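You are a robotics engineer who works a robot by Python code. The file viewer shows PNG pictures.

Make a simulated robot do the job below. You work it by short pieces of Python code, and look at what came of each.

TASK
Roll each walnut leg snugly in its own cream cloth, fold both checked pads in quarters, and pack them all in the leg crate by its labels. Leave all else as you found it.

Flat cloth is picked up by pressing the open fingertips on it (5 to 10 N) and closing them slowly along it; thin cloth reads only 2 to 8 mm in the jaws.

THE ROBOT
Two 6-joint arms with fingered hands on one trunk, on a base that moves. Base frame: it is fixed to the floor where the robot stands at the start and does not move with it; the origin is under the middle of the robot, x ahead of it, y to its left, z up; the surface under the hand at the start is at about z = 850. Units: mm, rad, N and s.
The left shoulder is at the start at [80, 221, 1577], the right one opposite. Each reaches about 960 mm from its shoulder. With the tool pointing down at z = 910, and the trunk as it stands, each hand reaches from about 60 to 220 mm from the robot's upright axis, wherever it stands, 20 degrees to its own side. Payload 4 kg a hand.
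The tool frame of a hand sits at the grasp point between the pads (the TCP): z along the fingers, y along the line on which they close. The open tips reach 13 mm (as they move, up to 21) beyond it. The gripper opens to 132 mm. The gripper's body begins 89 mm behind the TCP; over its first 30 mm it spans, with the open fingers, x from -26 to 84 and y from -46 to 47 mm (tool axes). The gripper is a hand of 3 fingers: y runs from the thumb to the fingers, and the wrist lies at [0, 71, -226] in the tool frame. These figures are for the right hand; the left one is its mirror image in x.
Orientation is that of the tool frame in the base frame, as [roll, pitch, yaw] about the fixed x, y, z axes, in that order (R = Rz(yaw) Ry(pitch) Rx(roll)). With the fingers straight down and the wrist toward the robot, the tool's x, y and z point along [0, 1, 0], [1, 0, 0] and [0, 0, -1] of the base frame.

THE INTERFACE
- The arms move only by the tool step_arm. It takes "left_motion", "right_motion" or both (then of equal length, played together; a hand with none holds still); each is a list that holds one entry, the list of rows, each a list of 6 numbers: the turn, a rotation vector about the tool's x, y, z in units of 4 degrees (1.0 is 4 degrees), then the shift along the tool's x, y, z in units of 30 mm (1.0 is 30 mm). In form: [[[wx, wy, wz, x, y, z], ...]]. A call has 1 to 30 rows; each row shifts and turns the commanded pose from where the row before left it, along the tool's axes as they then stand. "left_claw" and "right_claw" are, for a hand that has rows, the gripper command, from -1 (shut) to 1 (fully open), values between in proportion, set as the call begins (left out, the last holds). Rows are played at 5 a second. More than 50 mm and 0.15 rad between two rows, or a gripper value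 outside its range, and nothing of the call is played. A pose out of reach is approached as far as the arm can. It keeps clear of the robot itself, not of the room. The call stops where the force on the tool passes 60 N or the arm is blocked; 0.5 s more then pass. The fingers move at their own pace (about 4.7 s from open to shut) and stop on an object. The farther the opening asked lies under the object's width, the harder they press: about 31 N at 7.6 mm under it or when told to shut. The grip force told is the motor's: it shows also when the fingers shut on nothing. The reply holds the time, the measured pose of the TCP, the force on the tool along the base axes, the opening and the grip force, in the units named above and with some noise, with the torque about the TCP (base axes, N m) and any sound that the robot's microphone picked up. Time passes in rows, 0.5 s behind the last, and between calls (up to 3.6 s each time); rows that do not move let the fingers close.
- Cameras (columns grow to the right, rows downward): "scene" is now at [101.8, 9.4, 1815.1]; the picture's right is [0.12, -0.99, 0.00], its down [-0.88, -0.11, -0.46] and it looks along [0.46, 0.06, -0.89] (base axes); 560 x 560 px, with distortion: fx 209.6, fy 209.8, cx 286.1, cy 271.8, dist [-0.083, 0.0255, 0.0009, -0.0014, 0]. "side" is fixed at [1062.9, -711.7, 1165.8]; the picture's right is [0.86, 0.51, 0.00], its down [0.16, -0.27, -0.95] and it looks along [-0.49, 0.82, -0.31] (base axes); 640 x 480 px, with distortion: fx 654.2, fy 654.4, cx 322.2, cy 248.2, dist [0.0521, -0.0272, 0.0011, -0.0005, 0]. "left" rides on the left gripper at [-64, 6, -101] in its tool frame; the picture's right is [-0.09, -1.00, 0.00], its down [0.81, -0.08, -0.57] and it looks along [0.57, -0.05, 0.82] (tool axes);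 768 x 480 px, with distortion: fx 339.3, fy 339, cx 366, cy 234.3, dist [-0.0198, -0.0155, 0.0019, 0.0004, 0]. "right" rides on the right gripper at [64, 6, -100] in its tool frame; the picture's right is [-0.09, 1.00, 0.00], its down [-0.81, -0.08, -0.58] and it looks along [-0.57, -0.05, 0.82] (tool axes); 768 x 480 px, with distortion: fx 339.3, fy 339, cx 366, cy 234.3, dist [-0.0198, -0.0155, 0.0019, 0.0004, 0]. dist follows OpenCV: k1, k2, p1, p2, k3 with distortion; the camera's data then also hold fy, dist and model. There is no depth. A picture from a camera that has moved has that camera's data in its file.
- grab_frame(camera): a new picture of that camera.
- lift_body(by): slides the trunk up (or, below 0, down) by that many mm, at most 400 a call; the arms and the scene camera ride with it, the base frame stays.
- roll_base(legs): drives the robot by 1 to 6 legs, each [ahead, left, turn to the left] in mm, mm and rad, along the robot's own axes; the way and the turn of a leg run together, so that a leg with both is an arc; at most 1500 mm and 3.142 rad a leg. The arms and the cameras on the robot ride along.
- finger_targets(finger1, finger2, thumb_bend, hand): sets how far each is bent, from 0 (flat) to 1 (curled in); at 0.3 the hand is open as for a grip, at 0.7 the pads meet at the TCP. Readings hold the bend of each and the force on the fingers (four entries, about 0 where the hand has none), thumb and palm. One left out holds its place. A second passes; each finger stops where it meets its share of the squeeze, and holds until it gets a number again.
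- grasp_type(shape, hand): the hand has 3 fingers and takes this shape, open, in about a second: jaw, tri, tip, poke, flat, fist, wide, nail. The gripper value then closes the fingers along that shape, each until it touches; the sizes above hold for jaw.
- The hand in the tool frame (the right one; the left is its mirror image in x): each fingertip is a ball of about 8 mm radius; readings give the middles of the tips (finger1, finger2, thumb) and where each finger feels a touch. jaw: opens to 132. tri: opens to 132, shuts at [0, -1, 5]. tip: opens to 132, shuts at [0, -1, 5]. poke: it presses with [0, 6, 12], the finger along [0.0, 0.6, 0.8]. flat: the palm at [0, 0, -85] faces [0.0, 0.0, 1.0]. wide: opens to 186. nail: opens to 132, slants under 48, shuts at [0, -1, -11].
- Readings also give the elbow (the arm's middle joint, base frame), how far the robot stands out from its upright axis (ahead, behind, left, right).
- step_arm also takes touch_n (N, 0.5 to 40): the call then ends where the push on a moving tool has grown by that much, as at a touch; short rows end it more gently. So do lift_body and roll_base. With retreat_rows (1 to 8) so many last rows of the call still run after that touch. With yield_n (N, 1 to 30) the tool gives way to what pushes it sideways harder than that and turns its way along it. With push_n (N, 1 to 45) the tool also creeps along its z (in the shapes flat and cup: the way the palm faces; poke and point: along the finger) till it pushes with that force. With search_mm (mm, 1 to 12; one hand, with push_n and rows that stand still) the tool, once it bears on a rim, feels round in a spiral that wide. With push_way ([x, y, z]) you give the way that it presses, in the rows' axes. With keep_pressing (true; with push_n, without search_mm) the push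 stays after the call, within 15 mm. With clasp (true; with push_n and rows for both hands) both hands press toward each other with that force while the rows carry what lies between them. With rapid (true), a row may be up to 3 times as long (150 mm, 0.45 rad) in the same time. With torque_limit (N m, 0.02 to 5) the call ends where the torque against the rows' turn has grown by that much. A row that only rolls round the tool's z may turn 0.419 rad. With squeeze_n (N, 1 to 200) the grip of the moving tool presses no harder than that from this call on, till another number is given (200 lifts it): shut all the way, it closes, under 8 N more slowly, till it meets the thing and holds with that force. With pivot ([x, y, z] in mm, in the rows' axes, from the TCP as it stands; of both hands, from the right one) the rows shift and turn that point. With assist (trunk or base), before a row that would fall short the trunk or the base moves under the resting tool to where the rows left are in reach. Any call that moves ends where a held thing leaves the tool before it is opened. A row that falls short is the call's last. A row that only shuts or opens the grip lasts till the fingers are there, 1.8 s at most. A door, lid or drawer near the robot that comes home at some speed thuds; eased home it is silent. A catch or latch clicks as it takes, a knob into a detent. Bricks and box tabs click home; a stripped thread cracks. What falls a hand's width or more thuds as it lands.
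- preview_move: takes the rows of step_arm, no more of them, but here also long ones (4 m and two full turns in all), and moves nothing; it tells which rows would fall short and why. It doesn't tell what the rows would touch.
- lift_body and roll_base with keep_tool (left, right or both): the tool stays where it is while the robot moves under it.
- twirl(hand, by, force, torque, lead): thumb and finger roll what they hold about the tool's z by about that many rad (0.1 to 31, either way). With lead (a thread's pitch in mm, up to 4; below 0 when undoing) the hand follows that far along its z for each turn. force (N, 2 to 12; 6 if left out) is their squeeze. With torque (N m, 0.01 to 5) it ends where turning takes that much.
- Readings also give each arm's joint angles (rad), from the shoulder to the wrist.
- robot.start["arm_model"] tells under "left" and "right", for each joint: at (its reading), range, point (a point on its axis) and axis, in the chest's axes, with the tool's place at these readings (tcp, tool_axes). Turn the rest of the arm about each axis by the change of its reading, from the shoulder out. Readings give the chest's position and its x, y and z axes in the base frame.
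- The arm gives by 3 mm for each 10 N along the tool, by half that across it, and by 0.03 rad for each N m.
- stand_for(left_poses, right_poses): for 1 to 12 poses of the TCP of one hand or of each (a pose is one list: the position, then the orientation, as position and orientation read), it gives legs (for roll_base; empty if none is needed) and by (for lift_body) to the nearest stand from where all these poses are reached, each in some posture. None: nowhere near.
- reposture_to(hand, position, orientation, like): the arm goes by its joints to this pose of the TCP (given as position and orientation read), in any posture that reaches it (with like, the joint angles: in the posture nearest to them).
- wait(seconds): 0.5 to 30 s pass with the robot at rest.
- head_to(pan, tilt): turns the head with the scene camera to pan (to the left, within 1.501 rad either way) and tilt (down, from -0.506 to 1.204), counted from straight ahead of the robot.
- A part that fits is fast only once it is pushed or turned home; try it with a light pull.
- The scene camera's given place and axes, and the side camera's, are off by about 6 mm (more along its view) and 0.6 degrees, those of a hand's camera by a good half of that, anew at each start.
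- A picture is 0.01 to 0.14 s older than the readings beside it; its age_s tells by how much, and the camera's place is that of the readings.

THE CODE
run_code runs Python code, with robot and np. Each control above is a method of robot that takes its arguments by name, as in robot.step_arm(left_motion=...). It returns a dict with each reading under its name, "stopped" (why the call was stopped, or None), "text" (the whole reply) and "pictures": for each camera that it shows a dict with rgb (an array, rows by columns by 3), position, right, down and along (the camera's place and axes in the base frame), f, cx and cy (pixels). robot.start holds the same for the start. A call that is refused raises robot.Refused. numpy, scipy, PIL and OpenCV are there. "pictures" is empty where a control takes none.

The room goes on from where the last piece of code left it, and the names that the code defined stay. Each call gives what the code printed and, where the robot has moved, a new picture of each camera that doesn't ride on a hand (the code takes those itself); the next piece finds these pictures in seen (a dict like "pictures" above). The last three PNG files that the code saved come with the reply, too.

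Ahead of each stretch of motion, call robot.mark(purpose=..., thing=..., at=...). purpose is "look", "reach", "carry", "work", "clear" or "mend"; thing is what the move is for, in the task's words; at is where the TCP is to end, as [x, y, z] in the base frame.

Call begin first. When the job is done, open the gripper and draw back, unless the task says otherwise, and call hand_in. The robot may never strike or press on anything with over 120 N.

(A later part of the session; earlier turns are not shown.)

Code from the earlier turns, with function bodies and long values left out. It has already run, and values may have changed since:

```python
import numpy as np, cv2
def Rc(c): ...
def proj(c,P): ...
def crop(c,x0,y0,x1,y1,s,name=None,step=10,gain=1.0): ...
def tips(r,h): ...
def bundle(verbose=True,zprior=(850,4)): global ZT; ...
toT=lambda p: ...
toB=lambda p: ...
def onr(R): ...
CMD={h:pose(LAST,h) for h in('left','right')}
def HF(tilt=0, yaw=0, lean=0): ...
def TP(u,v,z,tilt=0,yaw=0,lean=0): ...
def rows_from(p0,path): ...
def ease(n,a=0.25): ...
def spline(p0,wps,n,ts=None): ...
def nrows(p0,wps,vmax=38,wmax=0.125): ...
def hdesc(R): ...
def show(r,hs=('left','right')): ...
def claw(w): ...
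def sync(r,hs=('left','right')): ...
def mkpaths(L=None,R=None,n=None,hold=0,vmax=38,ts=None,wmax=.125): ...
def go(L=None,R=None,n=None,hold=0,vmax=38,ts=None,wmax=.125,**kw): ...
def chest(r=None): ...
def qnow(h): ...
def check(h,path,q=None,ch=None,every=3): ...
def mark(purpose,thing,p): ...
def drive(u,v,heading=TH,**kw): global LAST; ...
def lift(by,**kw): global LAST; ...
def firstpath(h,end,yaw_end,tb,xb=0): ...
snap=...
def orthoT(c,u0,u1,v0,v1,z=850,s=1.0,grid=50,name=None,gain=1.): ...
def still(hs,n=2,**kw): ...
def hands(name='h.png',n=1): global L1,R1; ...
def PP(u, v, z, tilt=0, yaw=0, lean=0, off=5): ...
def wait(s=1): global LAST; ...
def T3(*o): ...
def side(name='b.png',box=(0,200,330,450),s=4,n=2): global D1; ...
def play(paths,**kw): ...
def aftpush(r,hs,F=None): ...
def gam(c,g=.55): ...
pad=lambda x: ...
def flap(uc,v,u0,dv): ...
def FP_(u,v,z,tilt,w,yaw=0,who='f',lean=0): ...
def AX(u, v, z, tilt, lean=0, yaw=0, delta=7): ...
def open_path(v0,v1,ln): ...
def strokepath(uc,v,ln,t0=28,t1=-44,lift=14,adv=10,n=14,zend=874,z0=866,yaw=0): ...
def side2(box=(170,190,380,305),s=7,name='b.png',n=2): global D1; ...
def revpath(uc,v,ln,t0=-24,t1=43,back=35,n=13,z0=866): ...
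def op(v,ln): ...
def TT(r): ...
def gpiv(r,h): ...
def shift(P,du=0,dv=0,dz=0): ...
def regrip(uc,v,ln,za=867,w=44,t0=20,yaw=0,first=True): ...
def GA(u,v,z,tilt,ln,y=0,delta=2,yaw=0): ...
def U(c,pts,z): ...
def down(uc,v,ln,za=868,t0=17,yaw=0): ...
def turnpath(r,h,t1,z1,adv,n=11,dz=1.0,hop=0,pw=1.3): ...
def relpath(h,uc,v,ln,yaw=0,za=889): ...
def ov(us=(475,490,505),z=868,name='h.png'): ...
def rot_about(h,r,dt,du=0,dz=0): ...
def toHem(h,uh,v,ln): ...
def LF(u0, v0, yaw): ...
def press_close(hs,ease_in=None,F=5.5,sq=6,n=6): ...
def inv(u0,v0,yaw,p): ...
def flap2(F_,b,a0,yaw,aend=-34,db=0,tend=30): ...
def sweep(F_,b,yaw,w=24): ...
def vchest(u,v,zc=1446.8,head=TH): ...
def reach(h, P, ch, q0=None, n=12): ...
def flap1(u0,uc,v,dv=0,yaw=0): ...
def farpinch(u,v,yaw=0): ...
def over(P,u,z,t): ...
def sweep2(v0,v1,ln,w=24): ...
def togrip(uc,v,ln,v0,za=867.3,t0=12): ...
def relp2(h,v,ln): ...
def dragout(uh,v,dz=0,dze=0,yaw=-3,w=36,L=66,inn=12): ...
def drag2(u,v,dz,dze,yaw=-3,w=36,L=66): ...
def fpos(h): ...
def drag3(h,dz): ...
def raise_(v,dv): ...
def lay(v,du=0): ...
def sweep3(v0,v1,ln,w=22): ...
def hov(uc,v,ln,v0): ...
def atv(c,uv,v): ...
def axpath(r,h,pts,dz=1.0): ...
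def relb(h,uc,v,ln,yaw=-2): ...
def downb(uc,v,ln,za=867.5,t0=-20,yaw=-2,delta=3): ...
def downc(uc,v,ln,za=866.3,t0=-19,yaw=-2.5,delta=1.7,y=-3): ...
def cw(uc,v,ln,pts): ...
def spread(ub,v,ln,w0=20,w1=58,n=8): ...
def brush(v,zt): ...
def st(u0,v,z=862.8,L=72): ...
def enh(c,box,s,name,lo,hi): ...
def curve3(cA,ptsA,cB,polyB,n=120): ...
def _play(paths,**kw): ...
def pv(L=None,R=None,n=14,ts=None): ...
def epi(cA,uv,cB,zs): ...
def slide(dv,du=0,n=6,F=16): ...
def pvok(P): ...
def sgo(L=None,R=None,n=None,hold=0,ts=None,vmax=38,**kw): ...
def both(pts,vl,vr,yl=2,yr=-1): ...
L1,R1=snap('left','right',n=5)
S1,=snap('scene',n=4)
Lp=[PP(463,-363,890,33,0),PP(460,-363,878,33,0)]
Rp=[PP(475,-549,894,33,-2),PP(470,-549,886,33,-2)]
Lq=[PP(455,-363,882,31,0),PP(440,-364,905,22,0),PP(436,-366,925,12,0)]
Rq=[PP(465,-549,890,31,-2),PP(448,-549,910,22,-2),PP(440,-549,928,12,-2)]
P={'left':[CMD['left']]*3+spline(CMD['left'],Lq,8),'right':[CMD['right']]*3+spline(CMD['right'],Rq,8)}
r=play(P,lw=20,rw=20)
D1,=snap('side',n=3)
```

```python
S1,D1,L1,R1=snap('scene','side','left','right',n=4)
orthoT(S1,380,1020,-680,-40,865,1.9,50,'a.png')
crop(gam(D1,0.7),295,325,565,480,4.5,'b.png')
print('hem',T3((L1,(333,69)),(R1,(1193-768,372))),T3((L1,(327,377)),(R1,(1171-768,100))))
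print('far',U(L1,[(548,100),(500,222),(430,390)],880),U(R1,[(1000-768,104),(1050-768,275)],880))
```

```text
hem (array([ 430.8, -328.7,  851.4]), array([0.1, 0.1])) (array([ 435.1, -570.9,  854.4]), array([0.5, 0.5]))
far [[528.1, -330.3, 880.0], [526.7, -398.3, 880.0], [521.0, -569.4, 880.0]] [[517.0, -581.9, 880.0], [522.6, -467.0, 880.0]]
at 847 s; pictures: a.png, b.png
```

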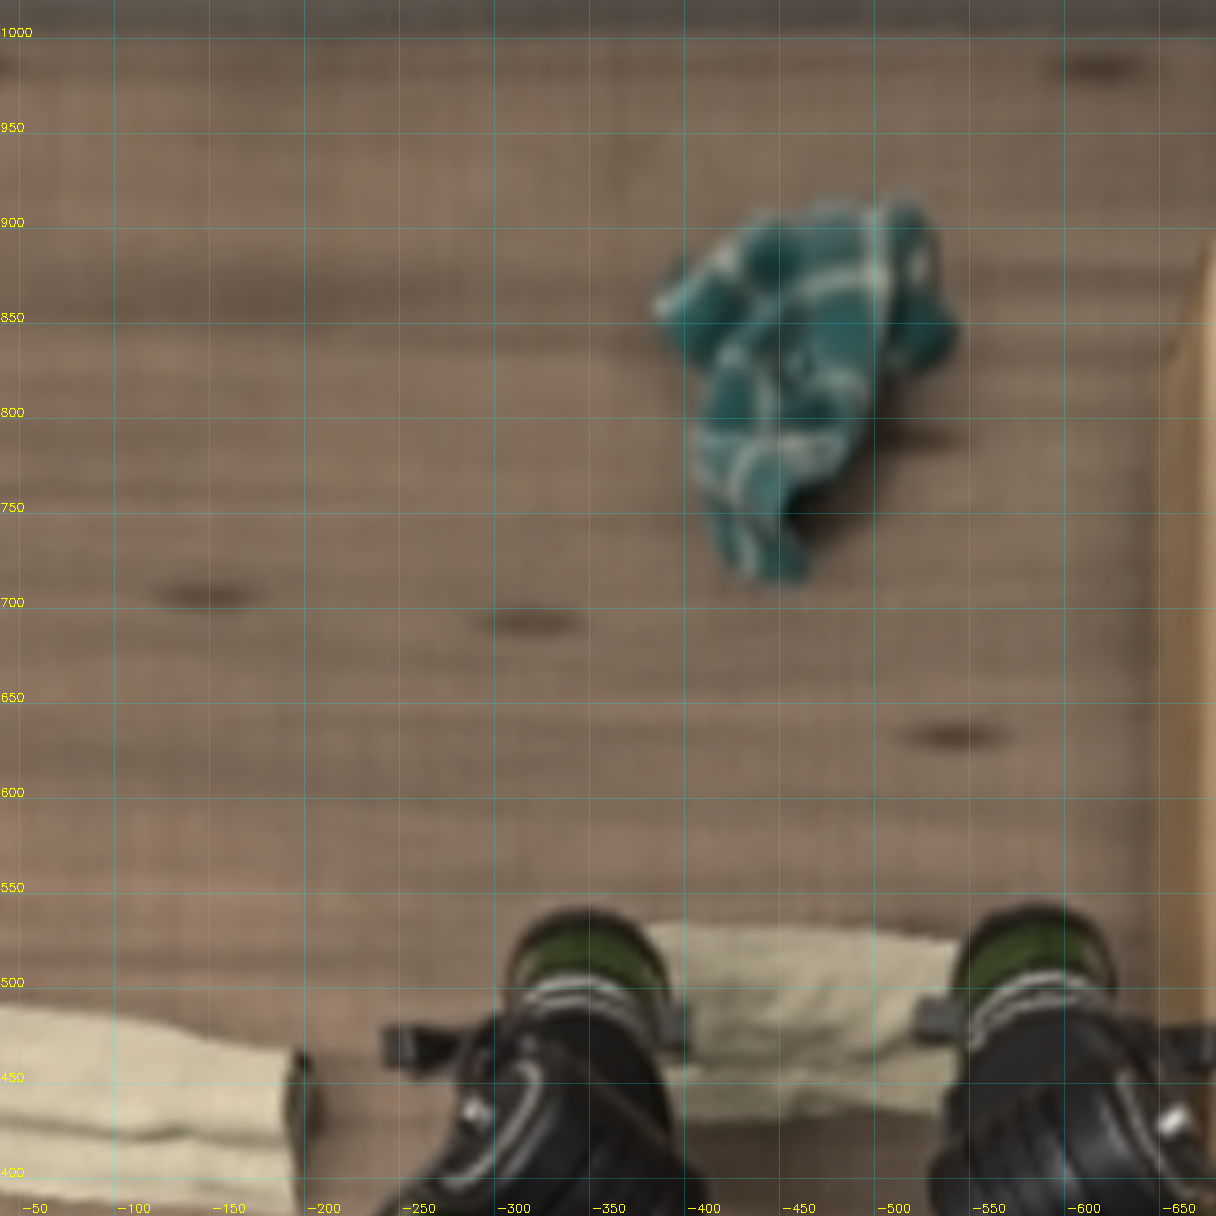

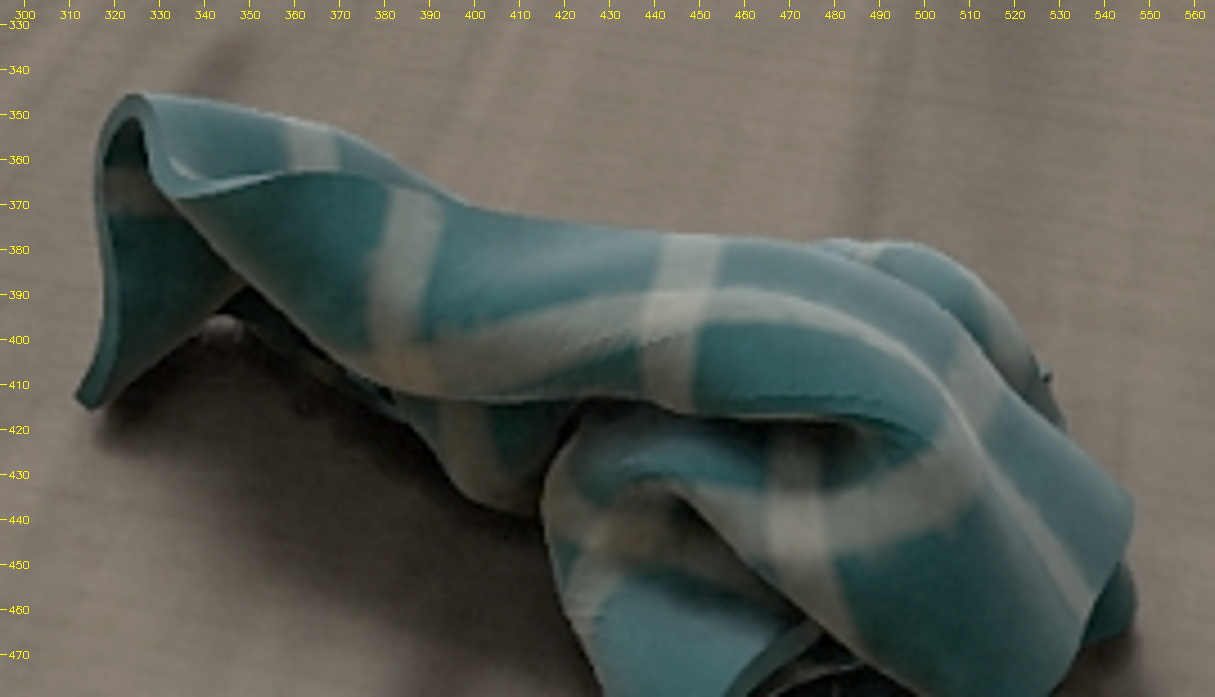

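```python
mark('reach','teal checked pad',TP(690,-540,965,15,-5))
r=sgo(TP(500,-360,965,13,2),TP(500,-540,965,13,-3),n=5)
r=drive(190,-440)
print(r['stopped']); sync(r); show(r)
Lp=TP(700,-350,968,14,8); Rp=TP(700,-545,968,14,-8)
r=sgo(Lp,Rp,n=6,hold=1,lw=34,rw=34)
hands('h.png',3)
```

```text
t 849.3 stopped None
  left [ 500.5 -361.1  964.8] tilt,yaw,lean [12.5  1.8  0.4] err [ 0.5 -1.1 -0.2] F [ 0.   0.2 -0.9] w 20.0 g 0.1 ff [0.1, 0.1, 0.0, 0.1, 0.1, 0.0]
  right [ 500.1 -538.7  964. ] tilt,yaw,lean [13.1 -3.  -0.3] err [ 0.1  1.3 -1. ] F [ 0.4 -0.9  0.8] w 20.0 g 0.1 ff [0.0, 0.0, 0.0, 0.0, 0.1, 0.1]
   ["left joints allow a turn about the tool's z of: [0.349, -1.222]", "right joints allow a turn about the tool's z of: [1.222, -0.175]"]
base [ 191.24 -441.73] 0.228
t 851.4 stopped None
  left [ 612.6 -370.8  965. ] tilt,yaw,lean [12.6  1.9  0.4] err [0. 0. 0.] F [ 0.3  0.  -0.7] w 20.3 g 0.1 ff [0.0, 0.0, 0.0, 0.1, 0.0, 0.1]
  right [ 612.3 -548.6  964.3] tilt,yaw,lean [13.6 -2.9 -0.3] err [0. 0. 0.] F [ 0.7 -1.2  1.2] w 20.0 g 0.1 ff [0.0, 0.1, 0.0, 0.0, 0.1, 0.0]
None
t 851.4 stopped None
  left [ 612.6 -370.8  965. ] tilt,yaw,lean [12.6  1.9  0.4] err [0. 0. 0.] F [ 0.3  0.  -0.7] w 20.3 g 0.1 ff [0.0, 0.0, 0.0, 0.1, 0.0, 0.1]
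  right [ 612.3 -548.6  964.3] tilt,yaw,lean [13.6 -2.9 -0.3] err [0. 0. 0.] F [ 0.7 -1.2  1.2] w 20.0 g 0.1 ff [0.0, 0.1, 0.0, 0.0, 0.1, 0.0]
t 853.1 stopped None
  left [ 700.6 -349.8  967.4] tilt,yaw,lean [13.8  7.8  0.1] err [ 0.6  0.2 -0.6] F [-0.4 -0.3 -0.9] w 34.3 g 0.0 ff [0.1, 0.0, 0.0, 0.1, 0.0, 0.0]
  right [ 701.1 -545.2  967.6] tilt,yaw,lean [14.1 -8.  -0. ] err [ 1.1 -0.2 -0.4] F [ 0.4 -0.9  1.5] w 33.8 g 0.1 ff [0.0, 0.0, 0.0, 0.1, 0.0, 0.1]
   ["left joints allow a turn about the tool's z of: [0.349, -1.396]", "right joints allow a turn about the tool's z of: [1.396, -0.349]"]
at 853 s; pictures: scene, side, h.png
```

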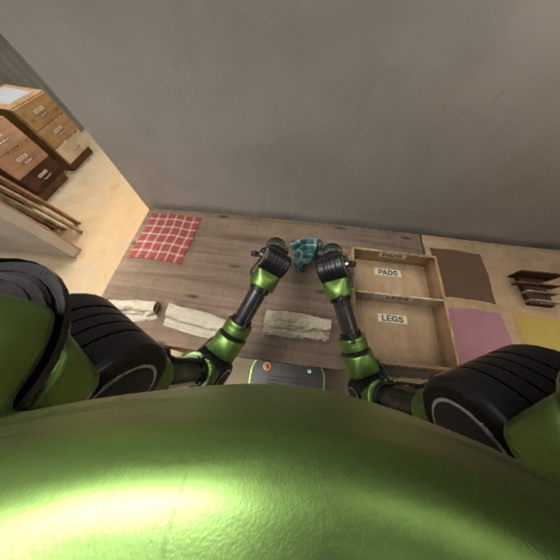

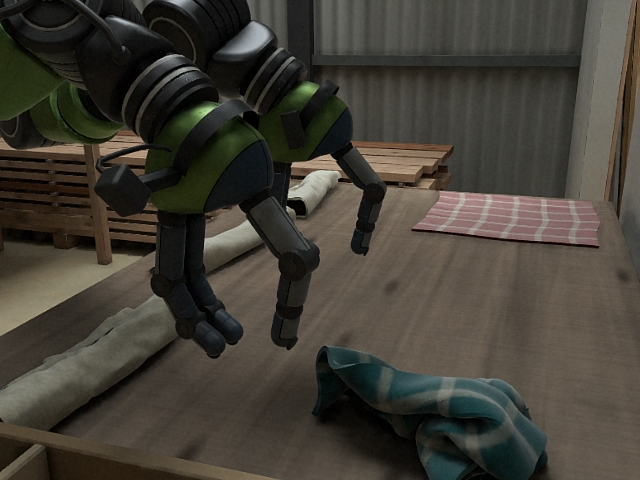

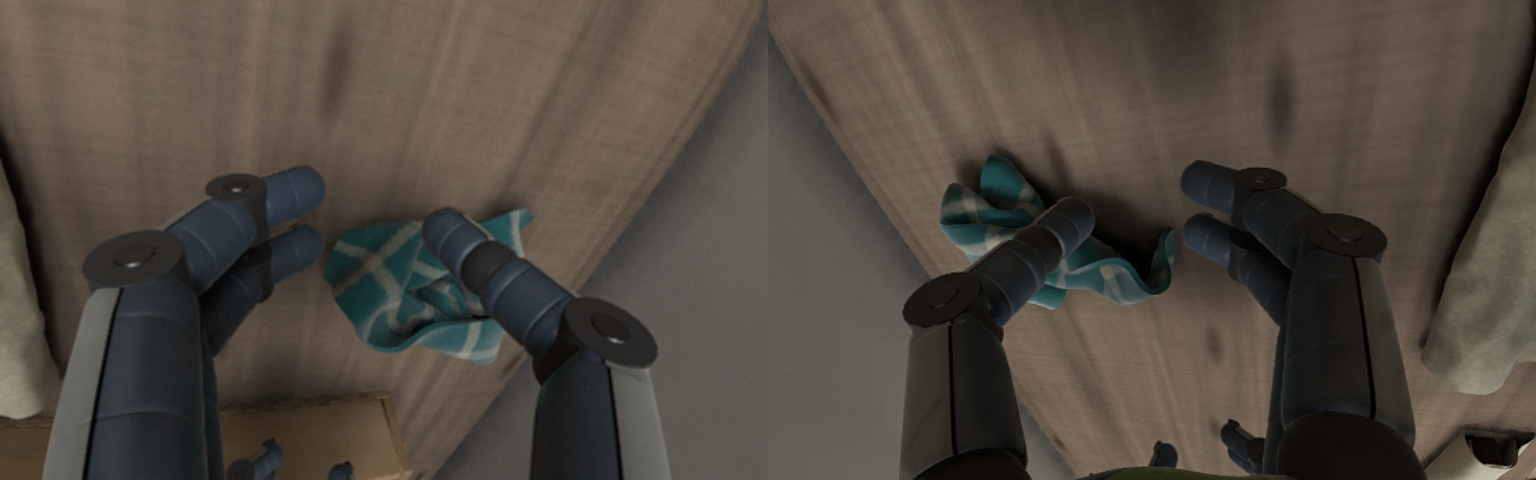

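```python
L1,R1,S1,D1=snap('left','right','scene','side',n=5)
crop(gam(L1,0.6),310,190,550,380,5,'a.png')
crop(gam(R1,0.55),160,140,420,320,5,'b.png')
orthoT(gam(S1,0.8),690,950,-580,-350,880,4.5,20,'c.png')
```

```text
at 853 s; pictures: a.png, b.png, c.png
```

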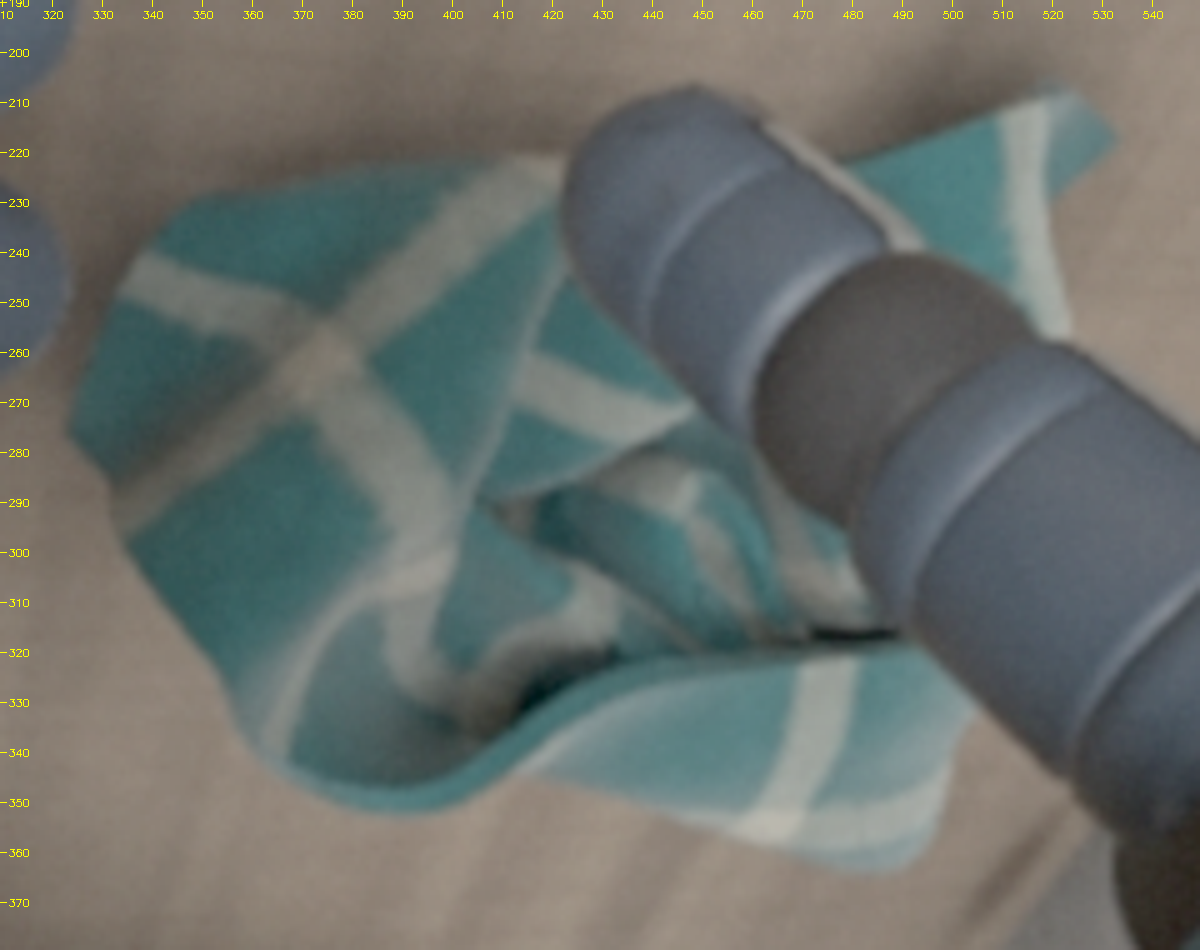

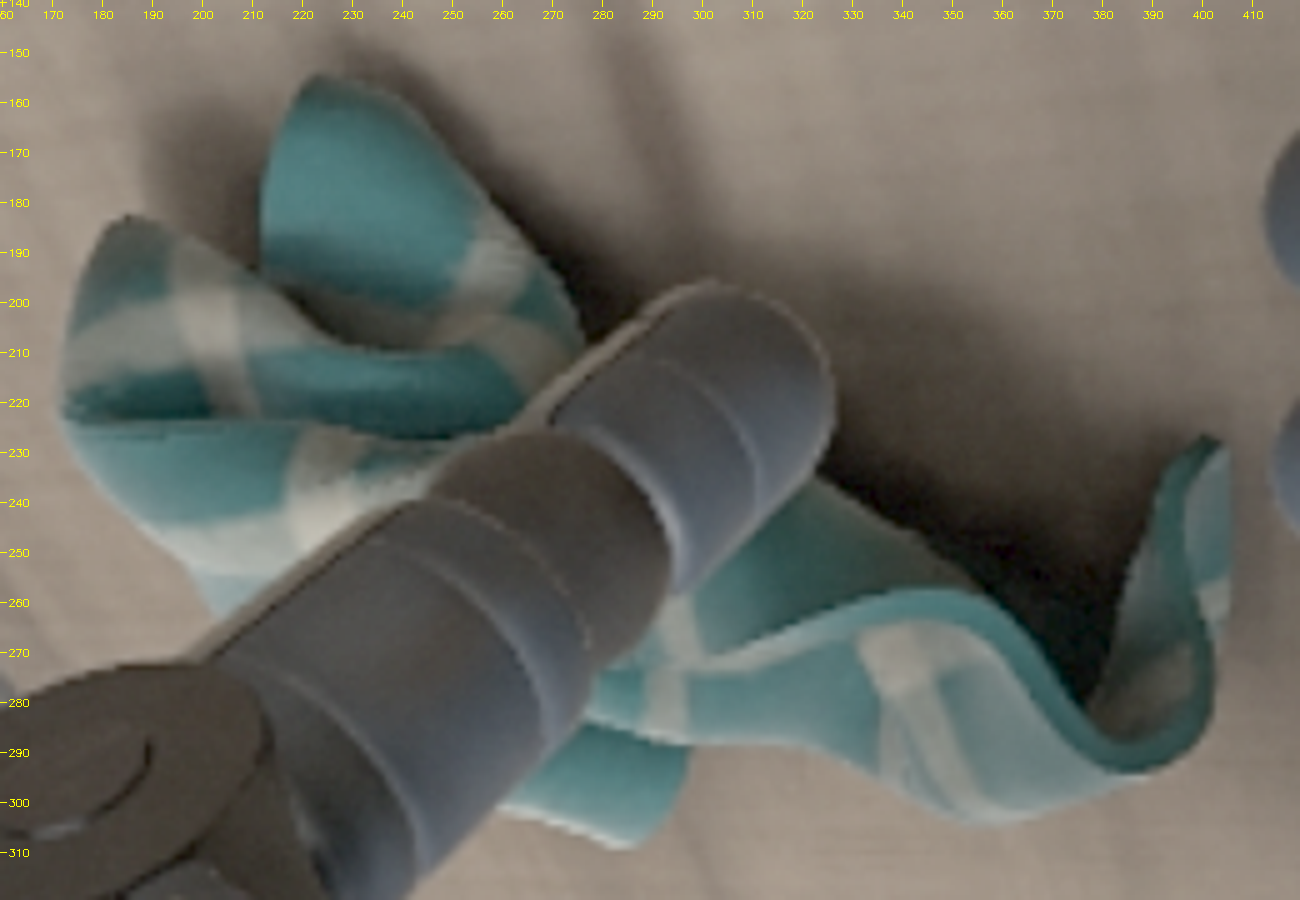

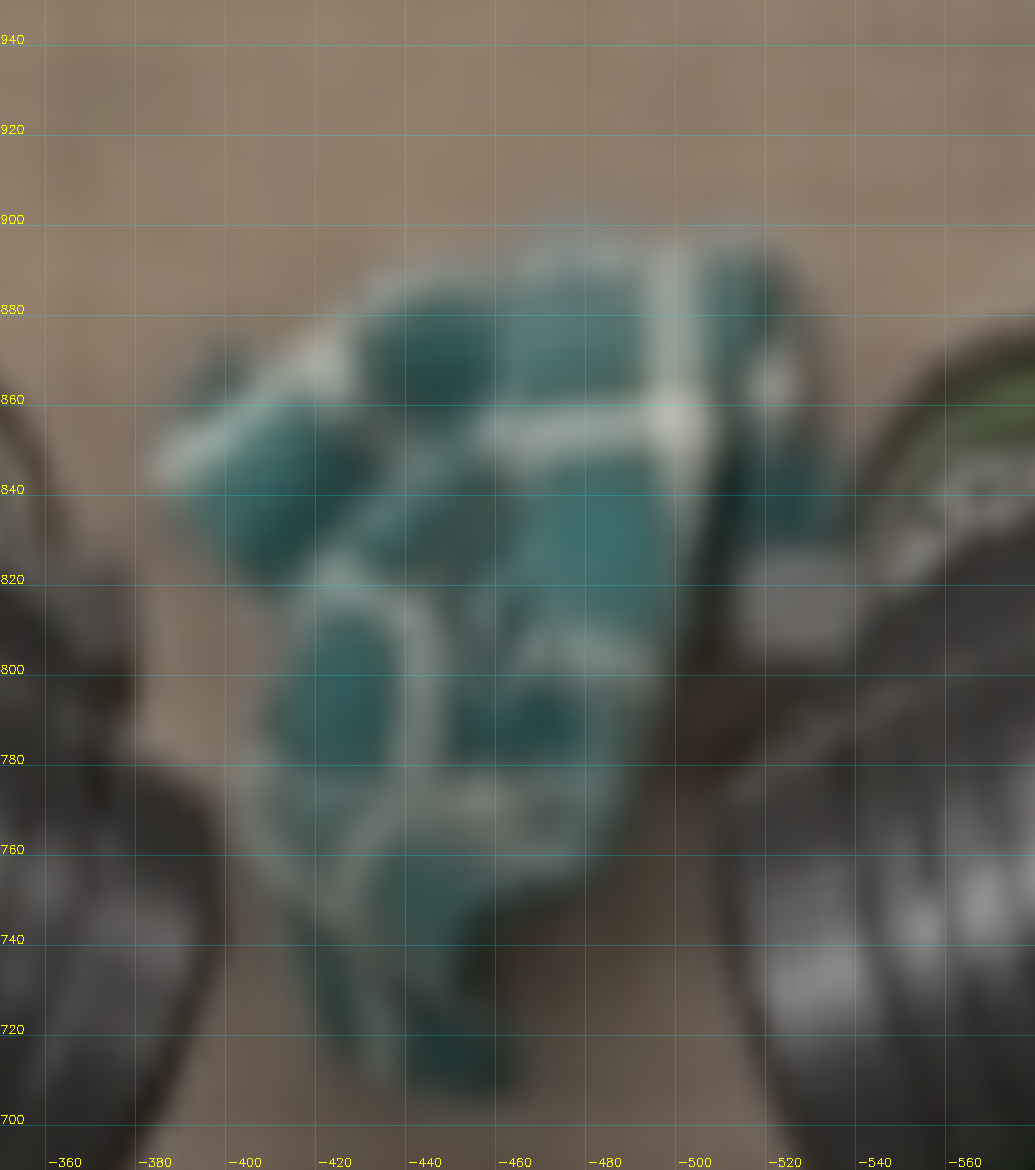

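```python
print('corner',T3((R1,(402,228)),(D1,(314,414))))
polyD=[(314,414),(318,400),(318,380),(317,362),(319,351),(324,347),(328,353),(330,363),(335,367),(345,366),(355,364),(365,363),(380,365)]
for uv in [(402,229),(396,240),(397,255),(401,272),(398,286),(387,291),(375,284),(362,267),(347,260),(330,262),(305,272)]:
    zs=np.arange(850,935,0.5)
    P=np.array([U(R1,[uv],z)[0] for z in zs]); q=np.array([proj(D1,toB(p))[0] for p in P])
    pl=np.array(polyD,float); dense=np.vstack([np.linspace(pl[i],pl[i+1],20) for i in range(len(pl)-1)])
    d=np.linalg.norm(q[:,None]-dense[None],axis=2).min(1)
    idx=[i for i in range(1,len(d)-1) if d[i]<=d[i-1] and d[i]<d[i+1] and d[i]<5]
    print(uv,[(P[i].round().tolist(),round(d[i],1),proj(L1,toB(P[i]))[0].round().tolist()) for i in idx])
```

```text
corner (array([ 720.7, -466.9,  856.1]), array([0.6, 0.6]))
(402, 229) [([721.0, -466.0, 858.0], np.float64(0.3), [326.0, 275.0])]
(396, 240) [([724.0, -465.0, 870.0], np.float64(0.6), [332.0, 284.0]), ([724.0, -465.0, 870.0], np.float64(0.2), [332.0, 286.0])]
(397, 255) [([722.0, -460.0, 882.0], np.float64(0.3), [333.0, 291.0])]
(401, 272) [([719.0, -452.0, 891.0], np.float64(0.0), [333.0, 291.0])]
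(398, 286) [([727.0, -428.0, 881.0], np.float64(0.1), [349.0, 257.0]), ([726.0, -429.0, 882.0], np.float64(0.2), [348.0, 259.0]), ([726.0, -430.0, 883.0], np.float64(0.2), [348.0, 261.0]), ([726.0, -431.0, 884.0], np.float64(0.1), [347.0, 263.0]), ([725.0, -433.0, 886.0], np.float64(0.1), [346.0, 266.0]), ([725.0, -434.0, 887.0], np.float64(0.1), [346.0, 269.0]), ([719.0, -449.0, 903.0], np.float64(0.2), [338.0, 302.0])]
(387, 291) [([737.0, -423.0, 882.0], np.float64(0.3), [364.0, 252.0]), ([725.0, -451.0, 910.0], np.float64(0.1), [348.0, 311.0]), ([725.0, -453.0, 912.0], np.float64(0.1), [347.0, 315.0])]
(375, 284) [([741.0, -439.0, 890.0], np.float64(0.1), [368.0, 277.0]), ([730.0, -463.0, 916.0], np.float64(0.1), [353.0, 331.0]), ([729.0, -465.0, 918.0], np.float64(0.2), [351.0, 335.0])]
(362, 267) [([741.0, -468.0, 904.0], np.float64(0.3), [363.0, 321.0]), ([739.0, -472.0, 908.0], np.float64(1.5), [360.0, 330.0]), ([737.0, -475.0, 912.0], np.float64(0.2), [358.0, 337.0]), ([731.0, -485.0, 924.0], np.float64(0.2), [351.0, 361.0])]
(347, 260) [([746.0, -480.0, 911.0], np.float64(0.2), [369.0, 340.0]), ([744.0, -484.0, 916.0], np.float64(2.8), [366.0, 348.0]), ([743.0, -485.0, 917.0], np.float64(2.8), [365.0, 351.0]), ([741.0, -488.0, 922.0], np.float64(0.2), [362.0, 360.0]), ([735.0, -496.0, 932.0], np.float64(0.2), [355.0, 380.0])]
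(330, 262) [([756.0, -482.0, 916.0], np.float64(0.2), [382.0, 346.0])]
(305, 272) [([778.0, -474.0, 915.0], np.float64(1.0), [413.0, 336.0])]
at 853 s; pictures: none, as the robot has not moved
```

```python
G=PP(731,-451.5,878,3,-37,45)
print('y',toT(G[1][:,1]).round(2),'z',toT(G[1][:,2]).round(2),'x',toT(G[1][:,0]).round(2))
pre=shift(G,-22,-29,2)
Rp=[PP(698,-525,925,9,-22,22),pre]
pv(None,Rp+[G],n=14)
```

```text
y [-0.78  0.63 -0.04] z [ 0.47  0.53 -0.71] x [-0.43 -0.56 -0.71]
   ['every row is in reach']
at 853 s; pictures: scene, side
```

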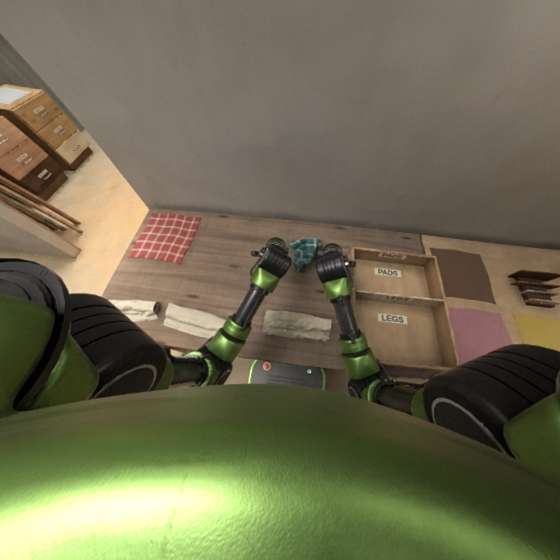

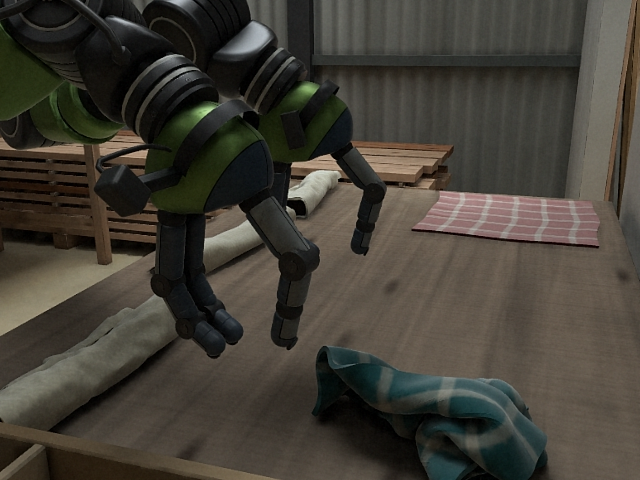

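```python
mark('reach','teal checked pad',G)
r=sgo(None,Rp,n=11,hold=1,rw=22)
TT(r)
hands('h.png',3)
```

```text
t 855.8 stopped None
  right [ 706.8 -483.2  882.8] tilt,yaw,lean [  3.8 -37.2  45. ] err [ 0.2 -0.  -0.7] F [-0.3 -1.1  2.5] w 22.9 g 0.1 ff [0.0, 0.0, 0.0, 0.0, 0.1, 0.0]
   ["right joints allow a turn about the tool's z of: [5.411, -0.349]"]
   tips left [[676.6, -341.5, 956.6], [679.9, -364.5, 956.6], [726.6, -346.6, 969.8]] gap 50.5
   tips right [[689.2, -475.1, 870.8], [698.9, -461.7, 887.6], [724.1, -493.5, 880.6]] gap 39.2
at 856 s; pictures: scene, side, h.png
```

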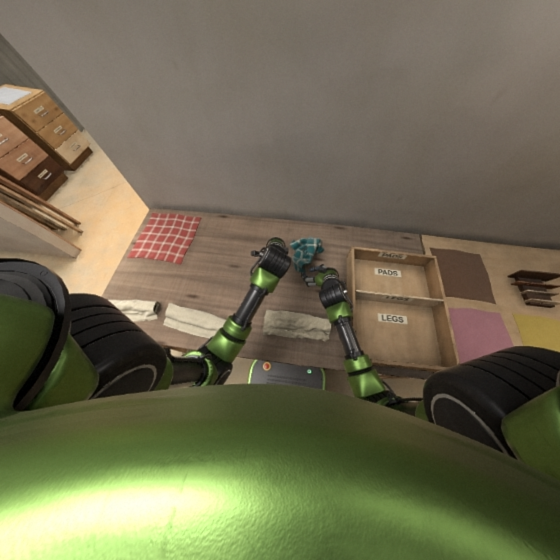

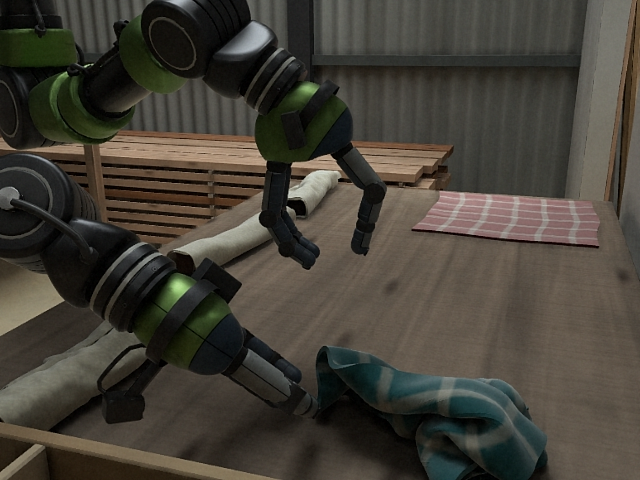

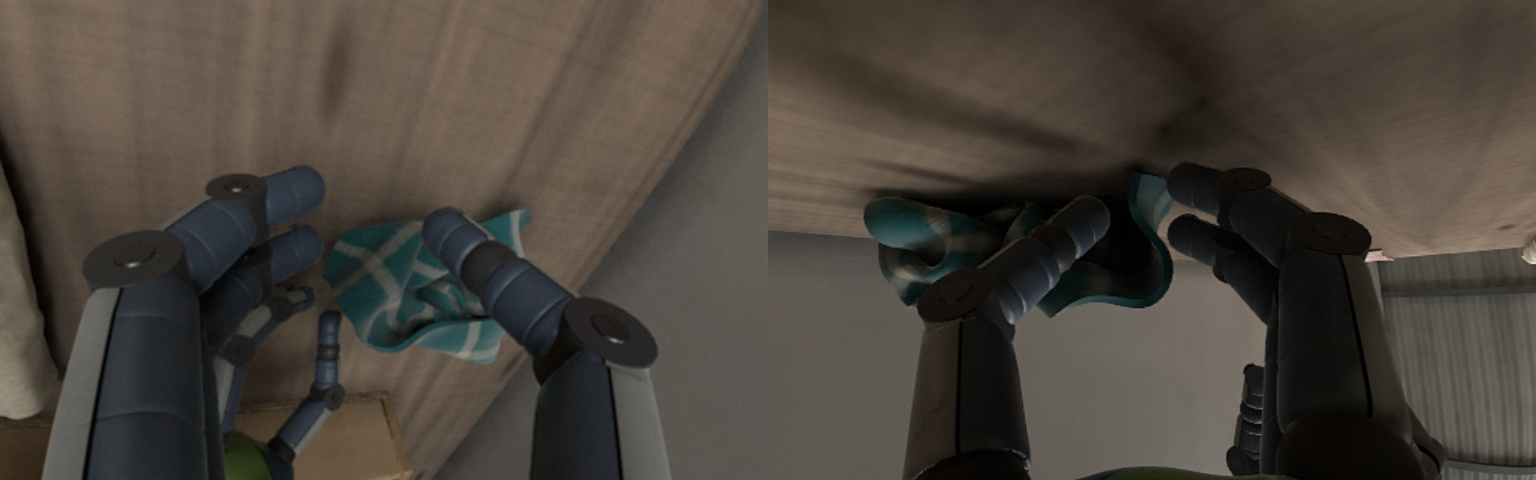

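```python
G=PP(728,-449,876,3,-35,45)
mark('reach','teal checked pad',G)
r=sgo(None,G,n=5)
r=play({'right':[CMD['right']]*5},rw=0,squeeze_n=12)
TT(r)
hands('h.png',3)
```

```text
t 857.1 stopped None
  right [ 726.6 -452.1  879. ] tilt,yaw,lean [  3.8 -35.6  45. ] err [ 0.8 -0.3 -0.5] F [-0.9 -1.4  1.8] w 22.9 g 0.0 ff [0.0, 0.0, 0.0, 0.1, 0.0, 0.1]
   ["right joints allow a turn about the tool's z of: [5.236, -0.524]"]
t 859.9 stopped None
  right [ 726.5 -452.2  879. ] tilt,yaw,lean [  3.8 -35.6  45. ] err [ 0.7 -0.4 -0.5] F [-1.1 -1.3  1.8] w 0.0 g 12.1 ff [0.1, 0.0, 0.0, 0.0, 0.1, 0.1]
   ['left_mean force: [-0.46, -0.46, -1.01]', 'right_mean force: [-0.78, -1.54, 1.74]', "right joints allow a turn about the tool's z of: [5.236, -0.524]"]
   tips left [[676.6, -341.3, 956.6], [679.9, -364.4, 956.7], [726.7, -346.5, 969.8]] gap 50.5
   tips right [[719.3, -451.8, 866.5], [729.4, -438.6, 883.2], [734.2, -454.0, 875.5]] gap 13.1
at 860 s; pictures: scene, side, h.png
```

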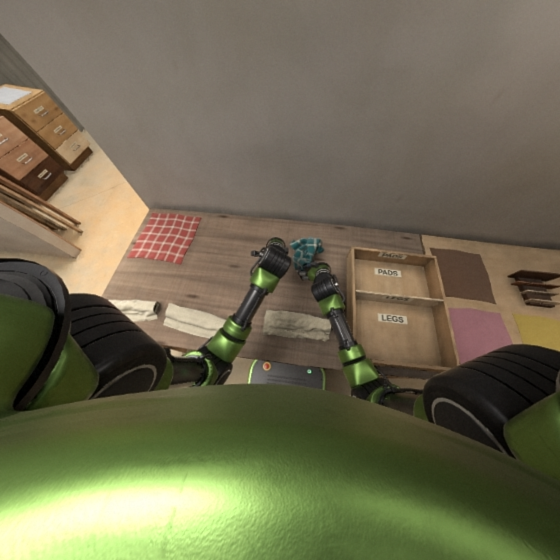

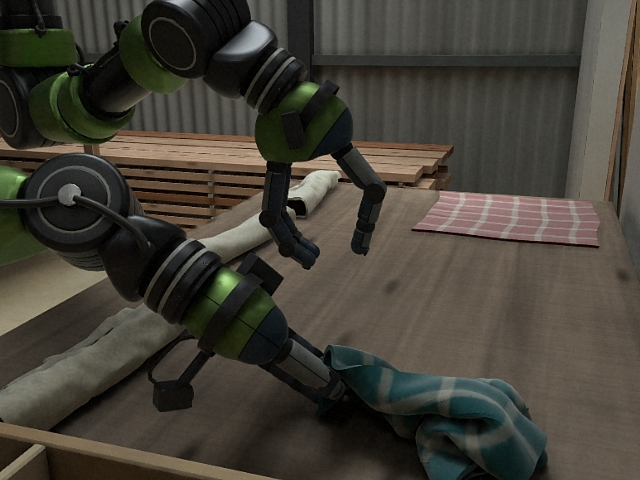

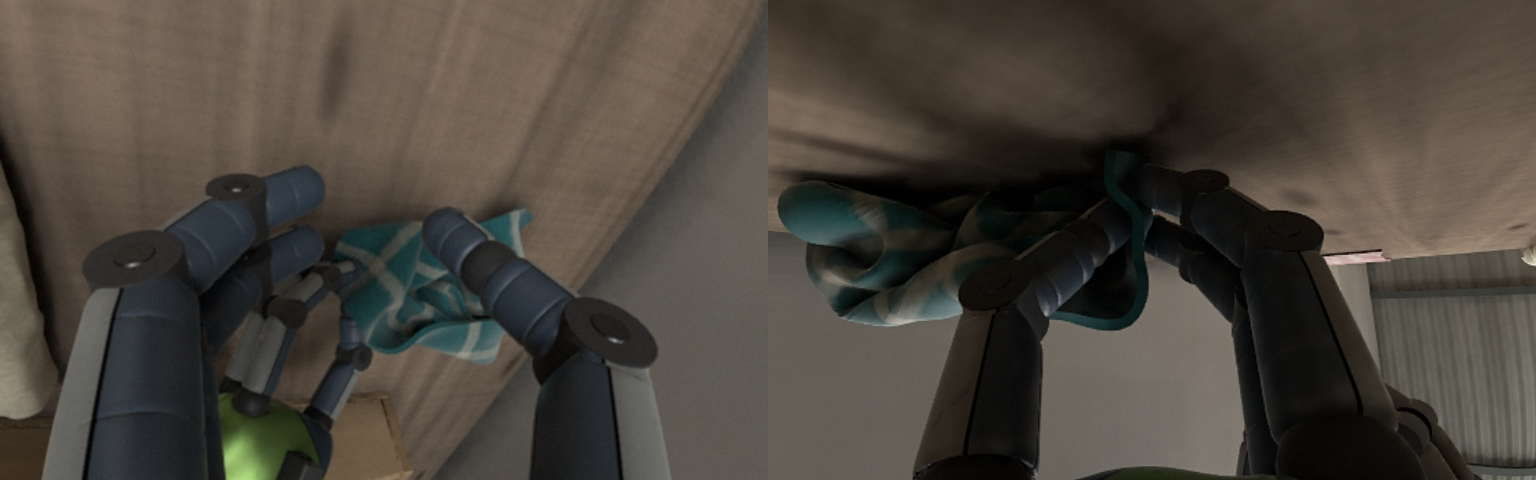

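```python
Rp=[PP(730,-460,910,4,-30,38),PP(735,-490,985,8,-18,15),PP(735,-510,1065,14,-8,-8)]
Lp=[TP(695,-335,975,14,8),TP(690,-320,985,14,8),TP(690,-315,990,14,8)]
mark('carry','teal checked pad',PP(720,-515,1275,20,-5,-15))
r=sgo(Lp,Rp,n=12)
r=lift(150,keep_tool='left'); sync(r)
pv(None,[PP(720,-515,1275,20,-5,-15)],n=5)
```

```text
t 862.8 stopped None
  left [ 690.7 -314.8  989.6] tilt,yaw,lean [13.8  7.8  0.1] err [ 0.7  0.2 -0.4] F [-0.5  0.1 -1.3] w 34.3 g 0.0 ff [0.0, 0.0, 0.1, 0.0, 0.0, 0.0]
  right [ 735.  -508.4 1068.6] tilt,yaw,lean [14.  -8.  -7.8] err [ 1.1  0.7 -1.2] F [ 1.1 -1.   1. ] w 0.0 g 12.3 ff [0.0, 0.0, 0.1, 0.0, 0.1, 0.0]
   ["left joints allow a turn about the tool's z of: [0.175, -1.396]", "right joints allow a turn about the tool's z of: [1.047, -0.175]"]
t 865.4 stopped None
  left [ 690.9 -314.8  988.7] tilt,yaw,lean [13.8  7.8  0.1] err [0. 0. 0.] F [-0.5  0.1 -0.7] w 34.3 g 0.1 ff [0.0, 0.0, 0.1, 0.0, 0.0, 0.0]
  right [ 735.  -508.7 1203.8] tilt,yaw,lean [14.  -8.  -7.8] err [0. 0. 0.] F [ 0.8 -1.   0.3] w 0.0 g 12.1 ff [0.0, 0.0, 0.1, 0.0, 0.0, 0.0]
   ['right hand out of reach, approached as far as the arm can: row 1']
chest [287.7, -386.9, 1587.1]
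   ['every row is in reach']
at 865 s; pictures: scene, side
```

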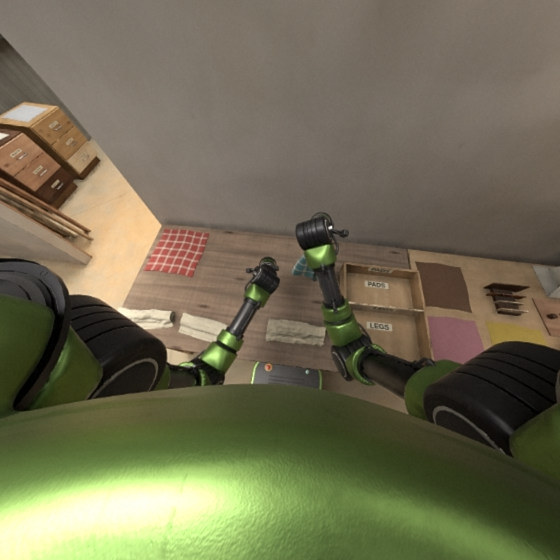

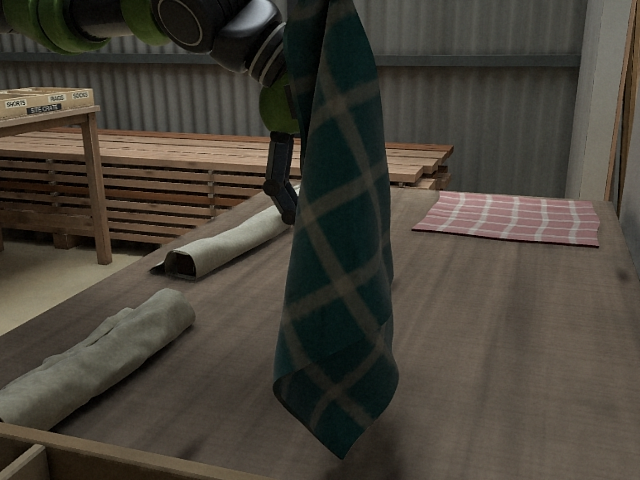

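```python
hands('h.png',3)
D1,S1=snap('side','scene',n=4)
crop(gam(D1,0.55),230,0,450,480,2.6,'a.png')
crop(gam(L1,0.55),280,180,620,480,3.5,'b.png')
```

```text
at 870 s; pictures: h.png, a.png, b.png
```

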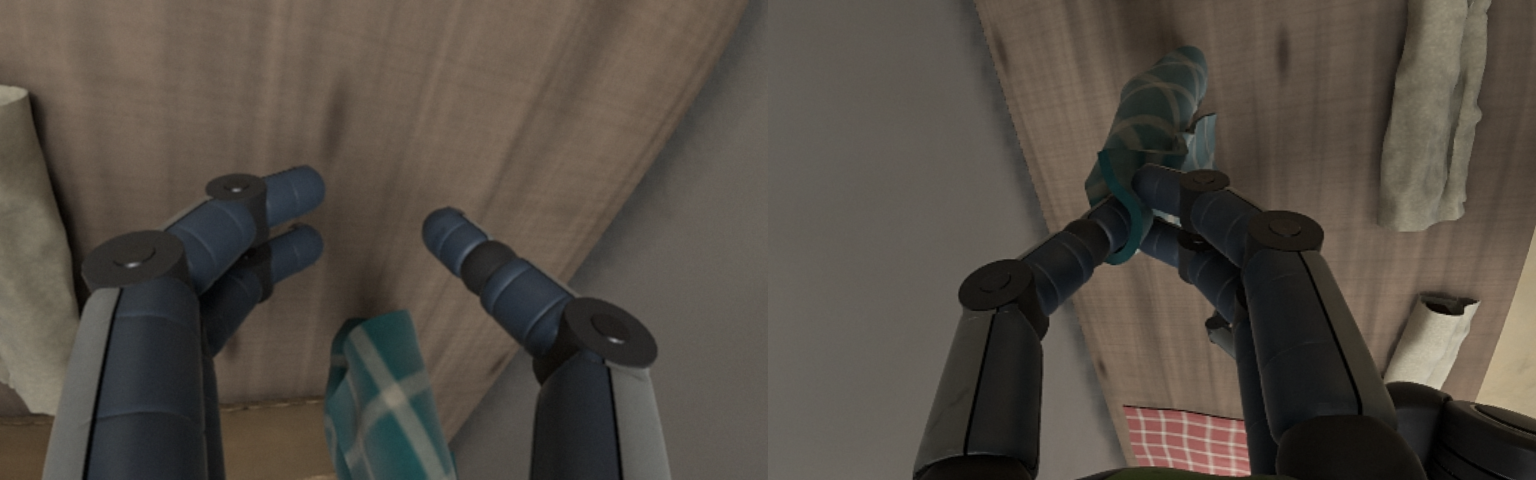

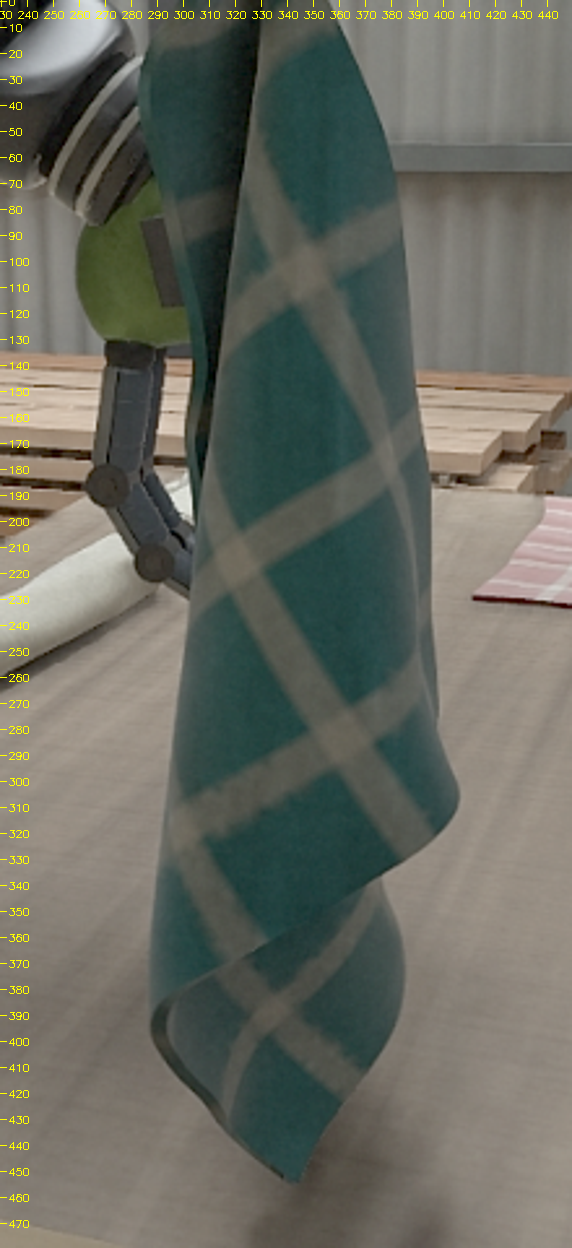

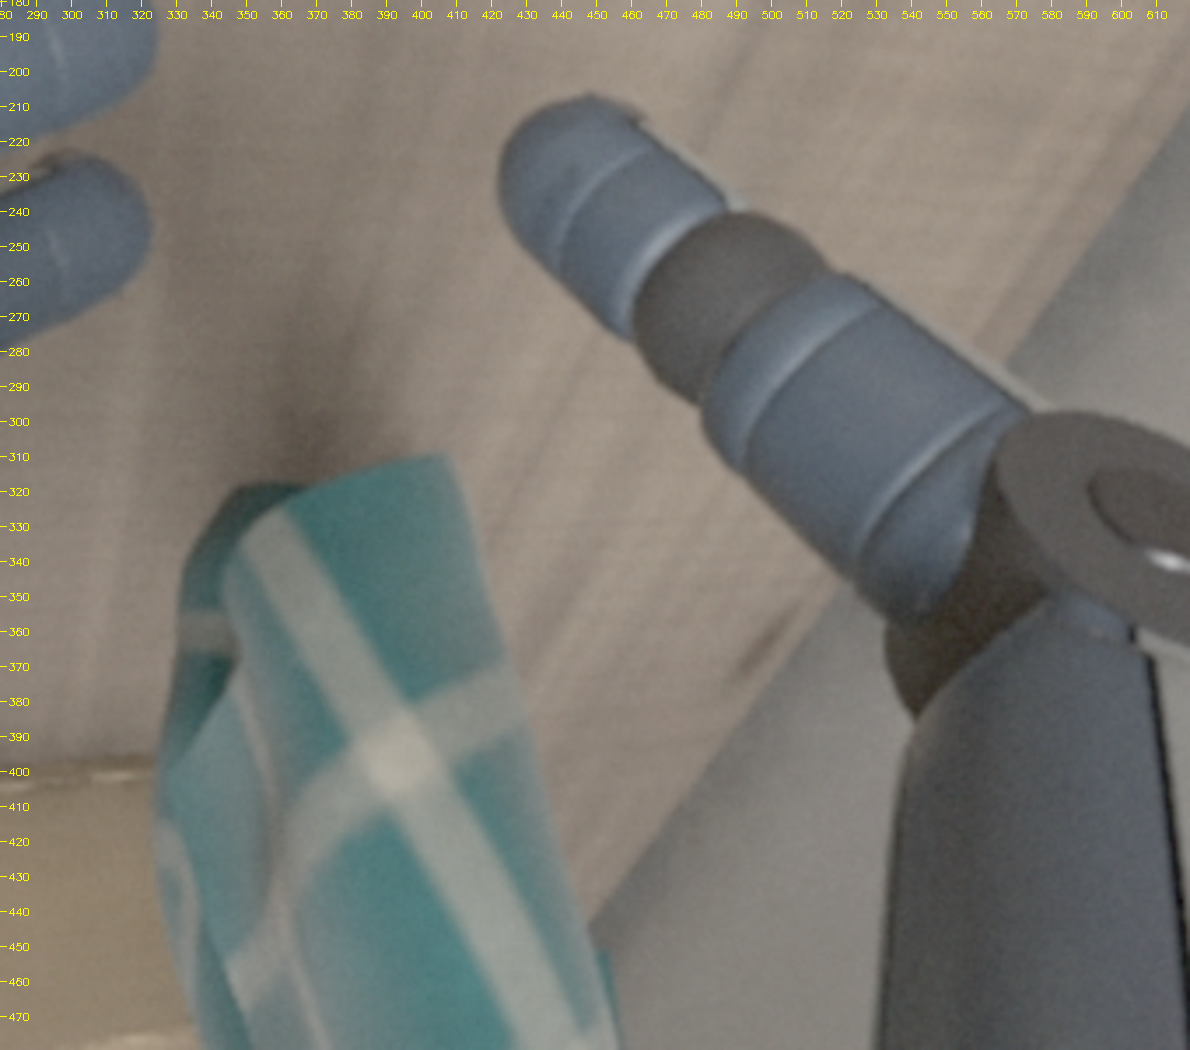

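```python
for ln,yw,t in [(-40,-5,14),(-50,-5,14),(-50,0,14),(-60,-5,14),(-45,5,14),(-45,10,20)]:
    print(ln,yw,t,end=''); pv(None,[PP(715,-530,1215,t,yw,ln)],n=10)
crop(gam(R1,0.55),290,30,480,290,4.5,'a.png')
```

```text
-40 -5 14   ['every row is in reach']
-50 -5 14   ['right hand would fall short: row 9 (row 9: joint 6 at its end (1 is at the shoulder); short by 4.0 mm and 0.07 rad; another posture of the arm reaches the last pose; with assist the robot looks for a place from which the rows are in reach)']
-50 0 14   ['right hand would fall short: row 8, 9 (row 8: joint 6 at its end (1 is at the shoulder); short by 5.0 mm and 0.087 rad; another posture of the arm reaches the last pose; with assist the robot looks for a place from which the rows are in reach)']
-60 -5 14   ['right hand would fall short: row 8, 9 (row 8: joint 6 at its end (1 is at the shoulder); short by 5.0 mm and 0.122 rad; another posture of the arm reaches the last pose; with assist the robot looks for a place from which the rows are in reach)']
-45 5 14   ['right hand would fall short: row 7, 8 (row 7: joint 6 at its end (1 is at the shoulder); short by 3.0 mm and 0.052 rad; another posture of the arm reaches the last pose; with assist the robot looks for a place from which the rows are in reach)']
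-45 10 20   ['right hand would fall short: row 7, 8, 9 (row 7: joint 6 at its end (1 is at the shoulder); short by 5.0 mm and 0.087 rad; another posture of the arm reaches the last pose; with assist the robot looks for a place from which the rows are in reach)']
at 871 s; pictures: scene, side, a.png
```

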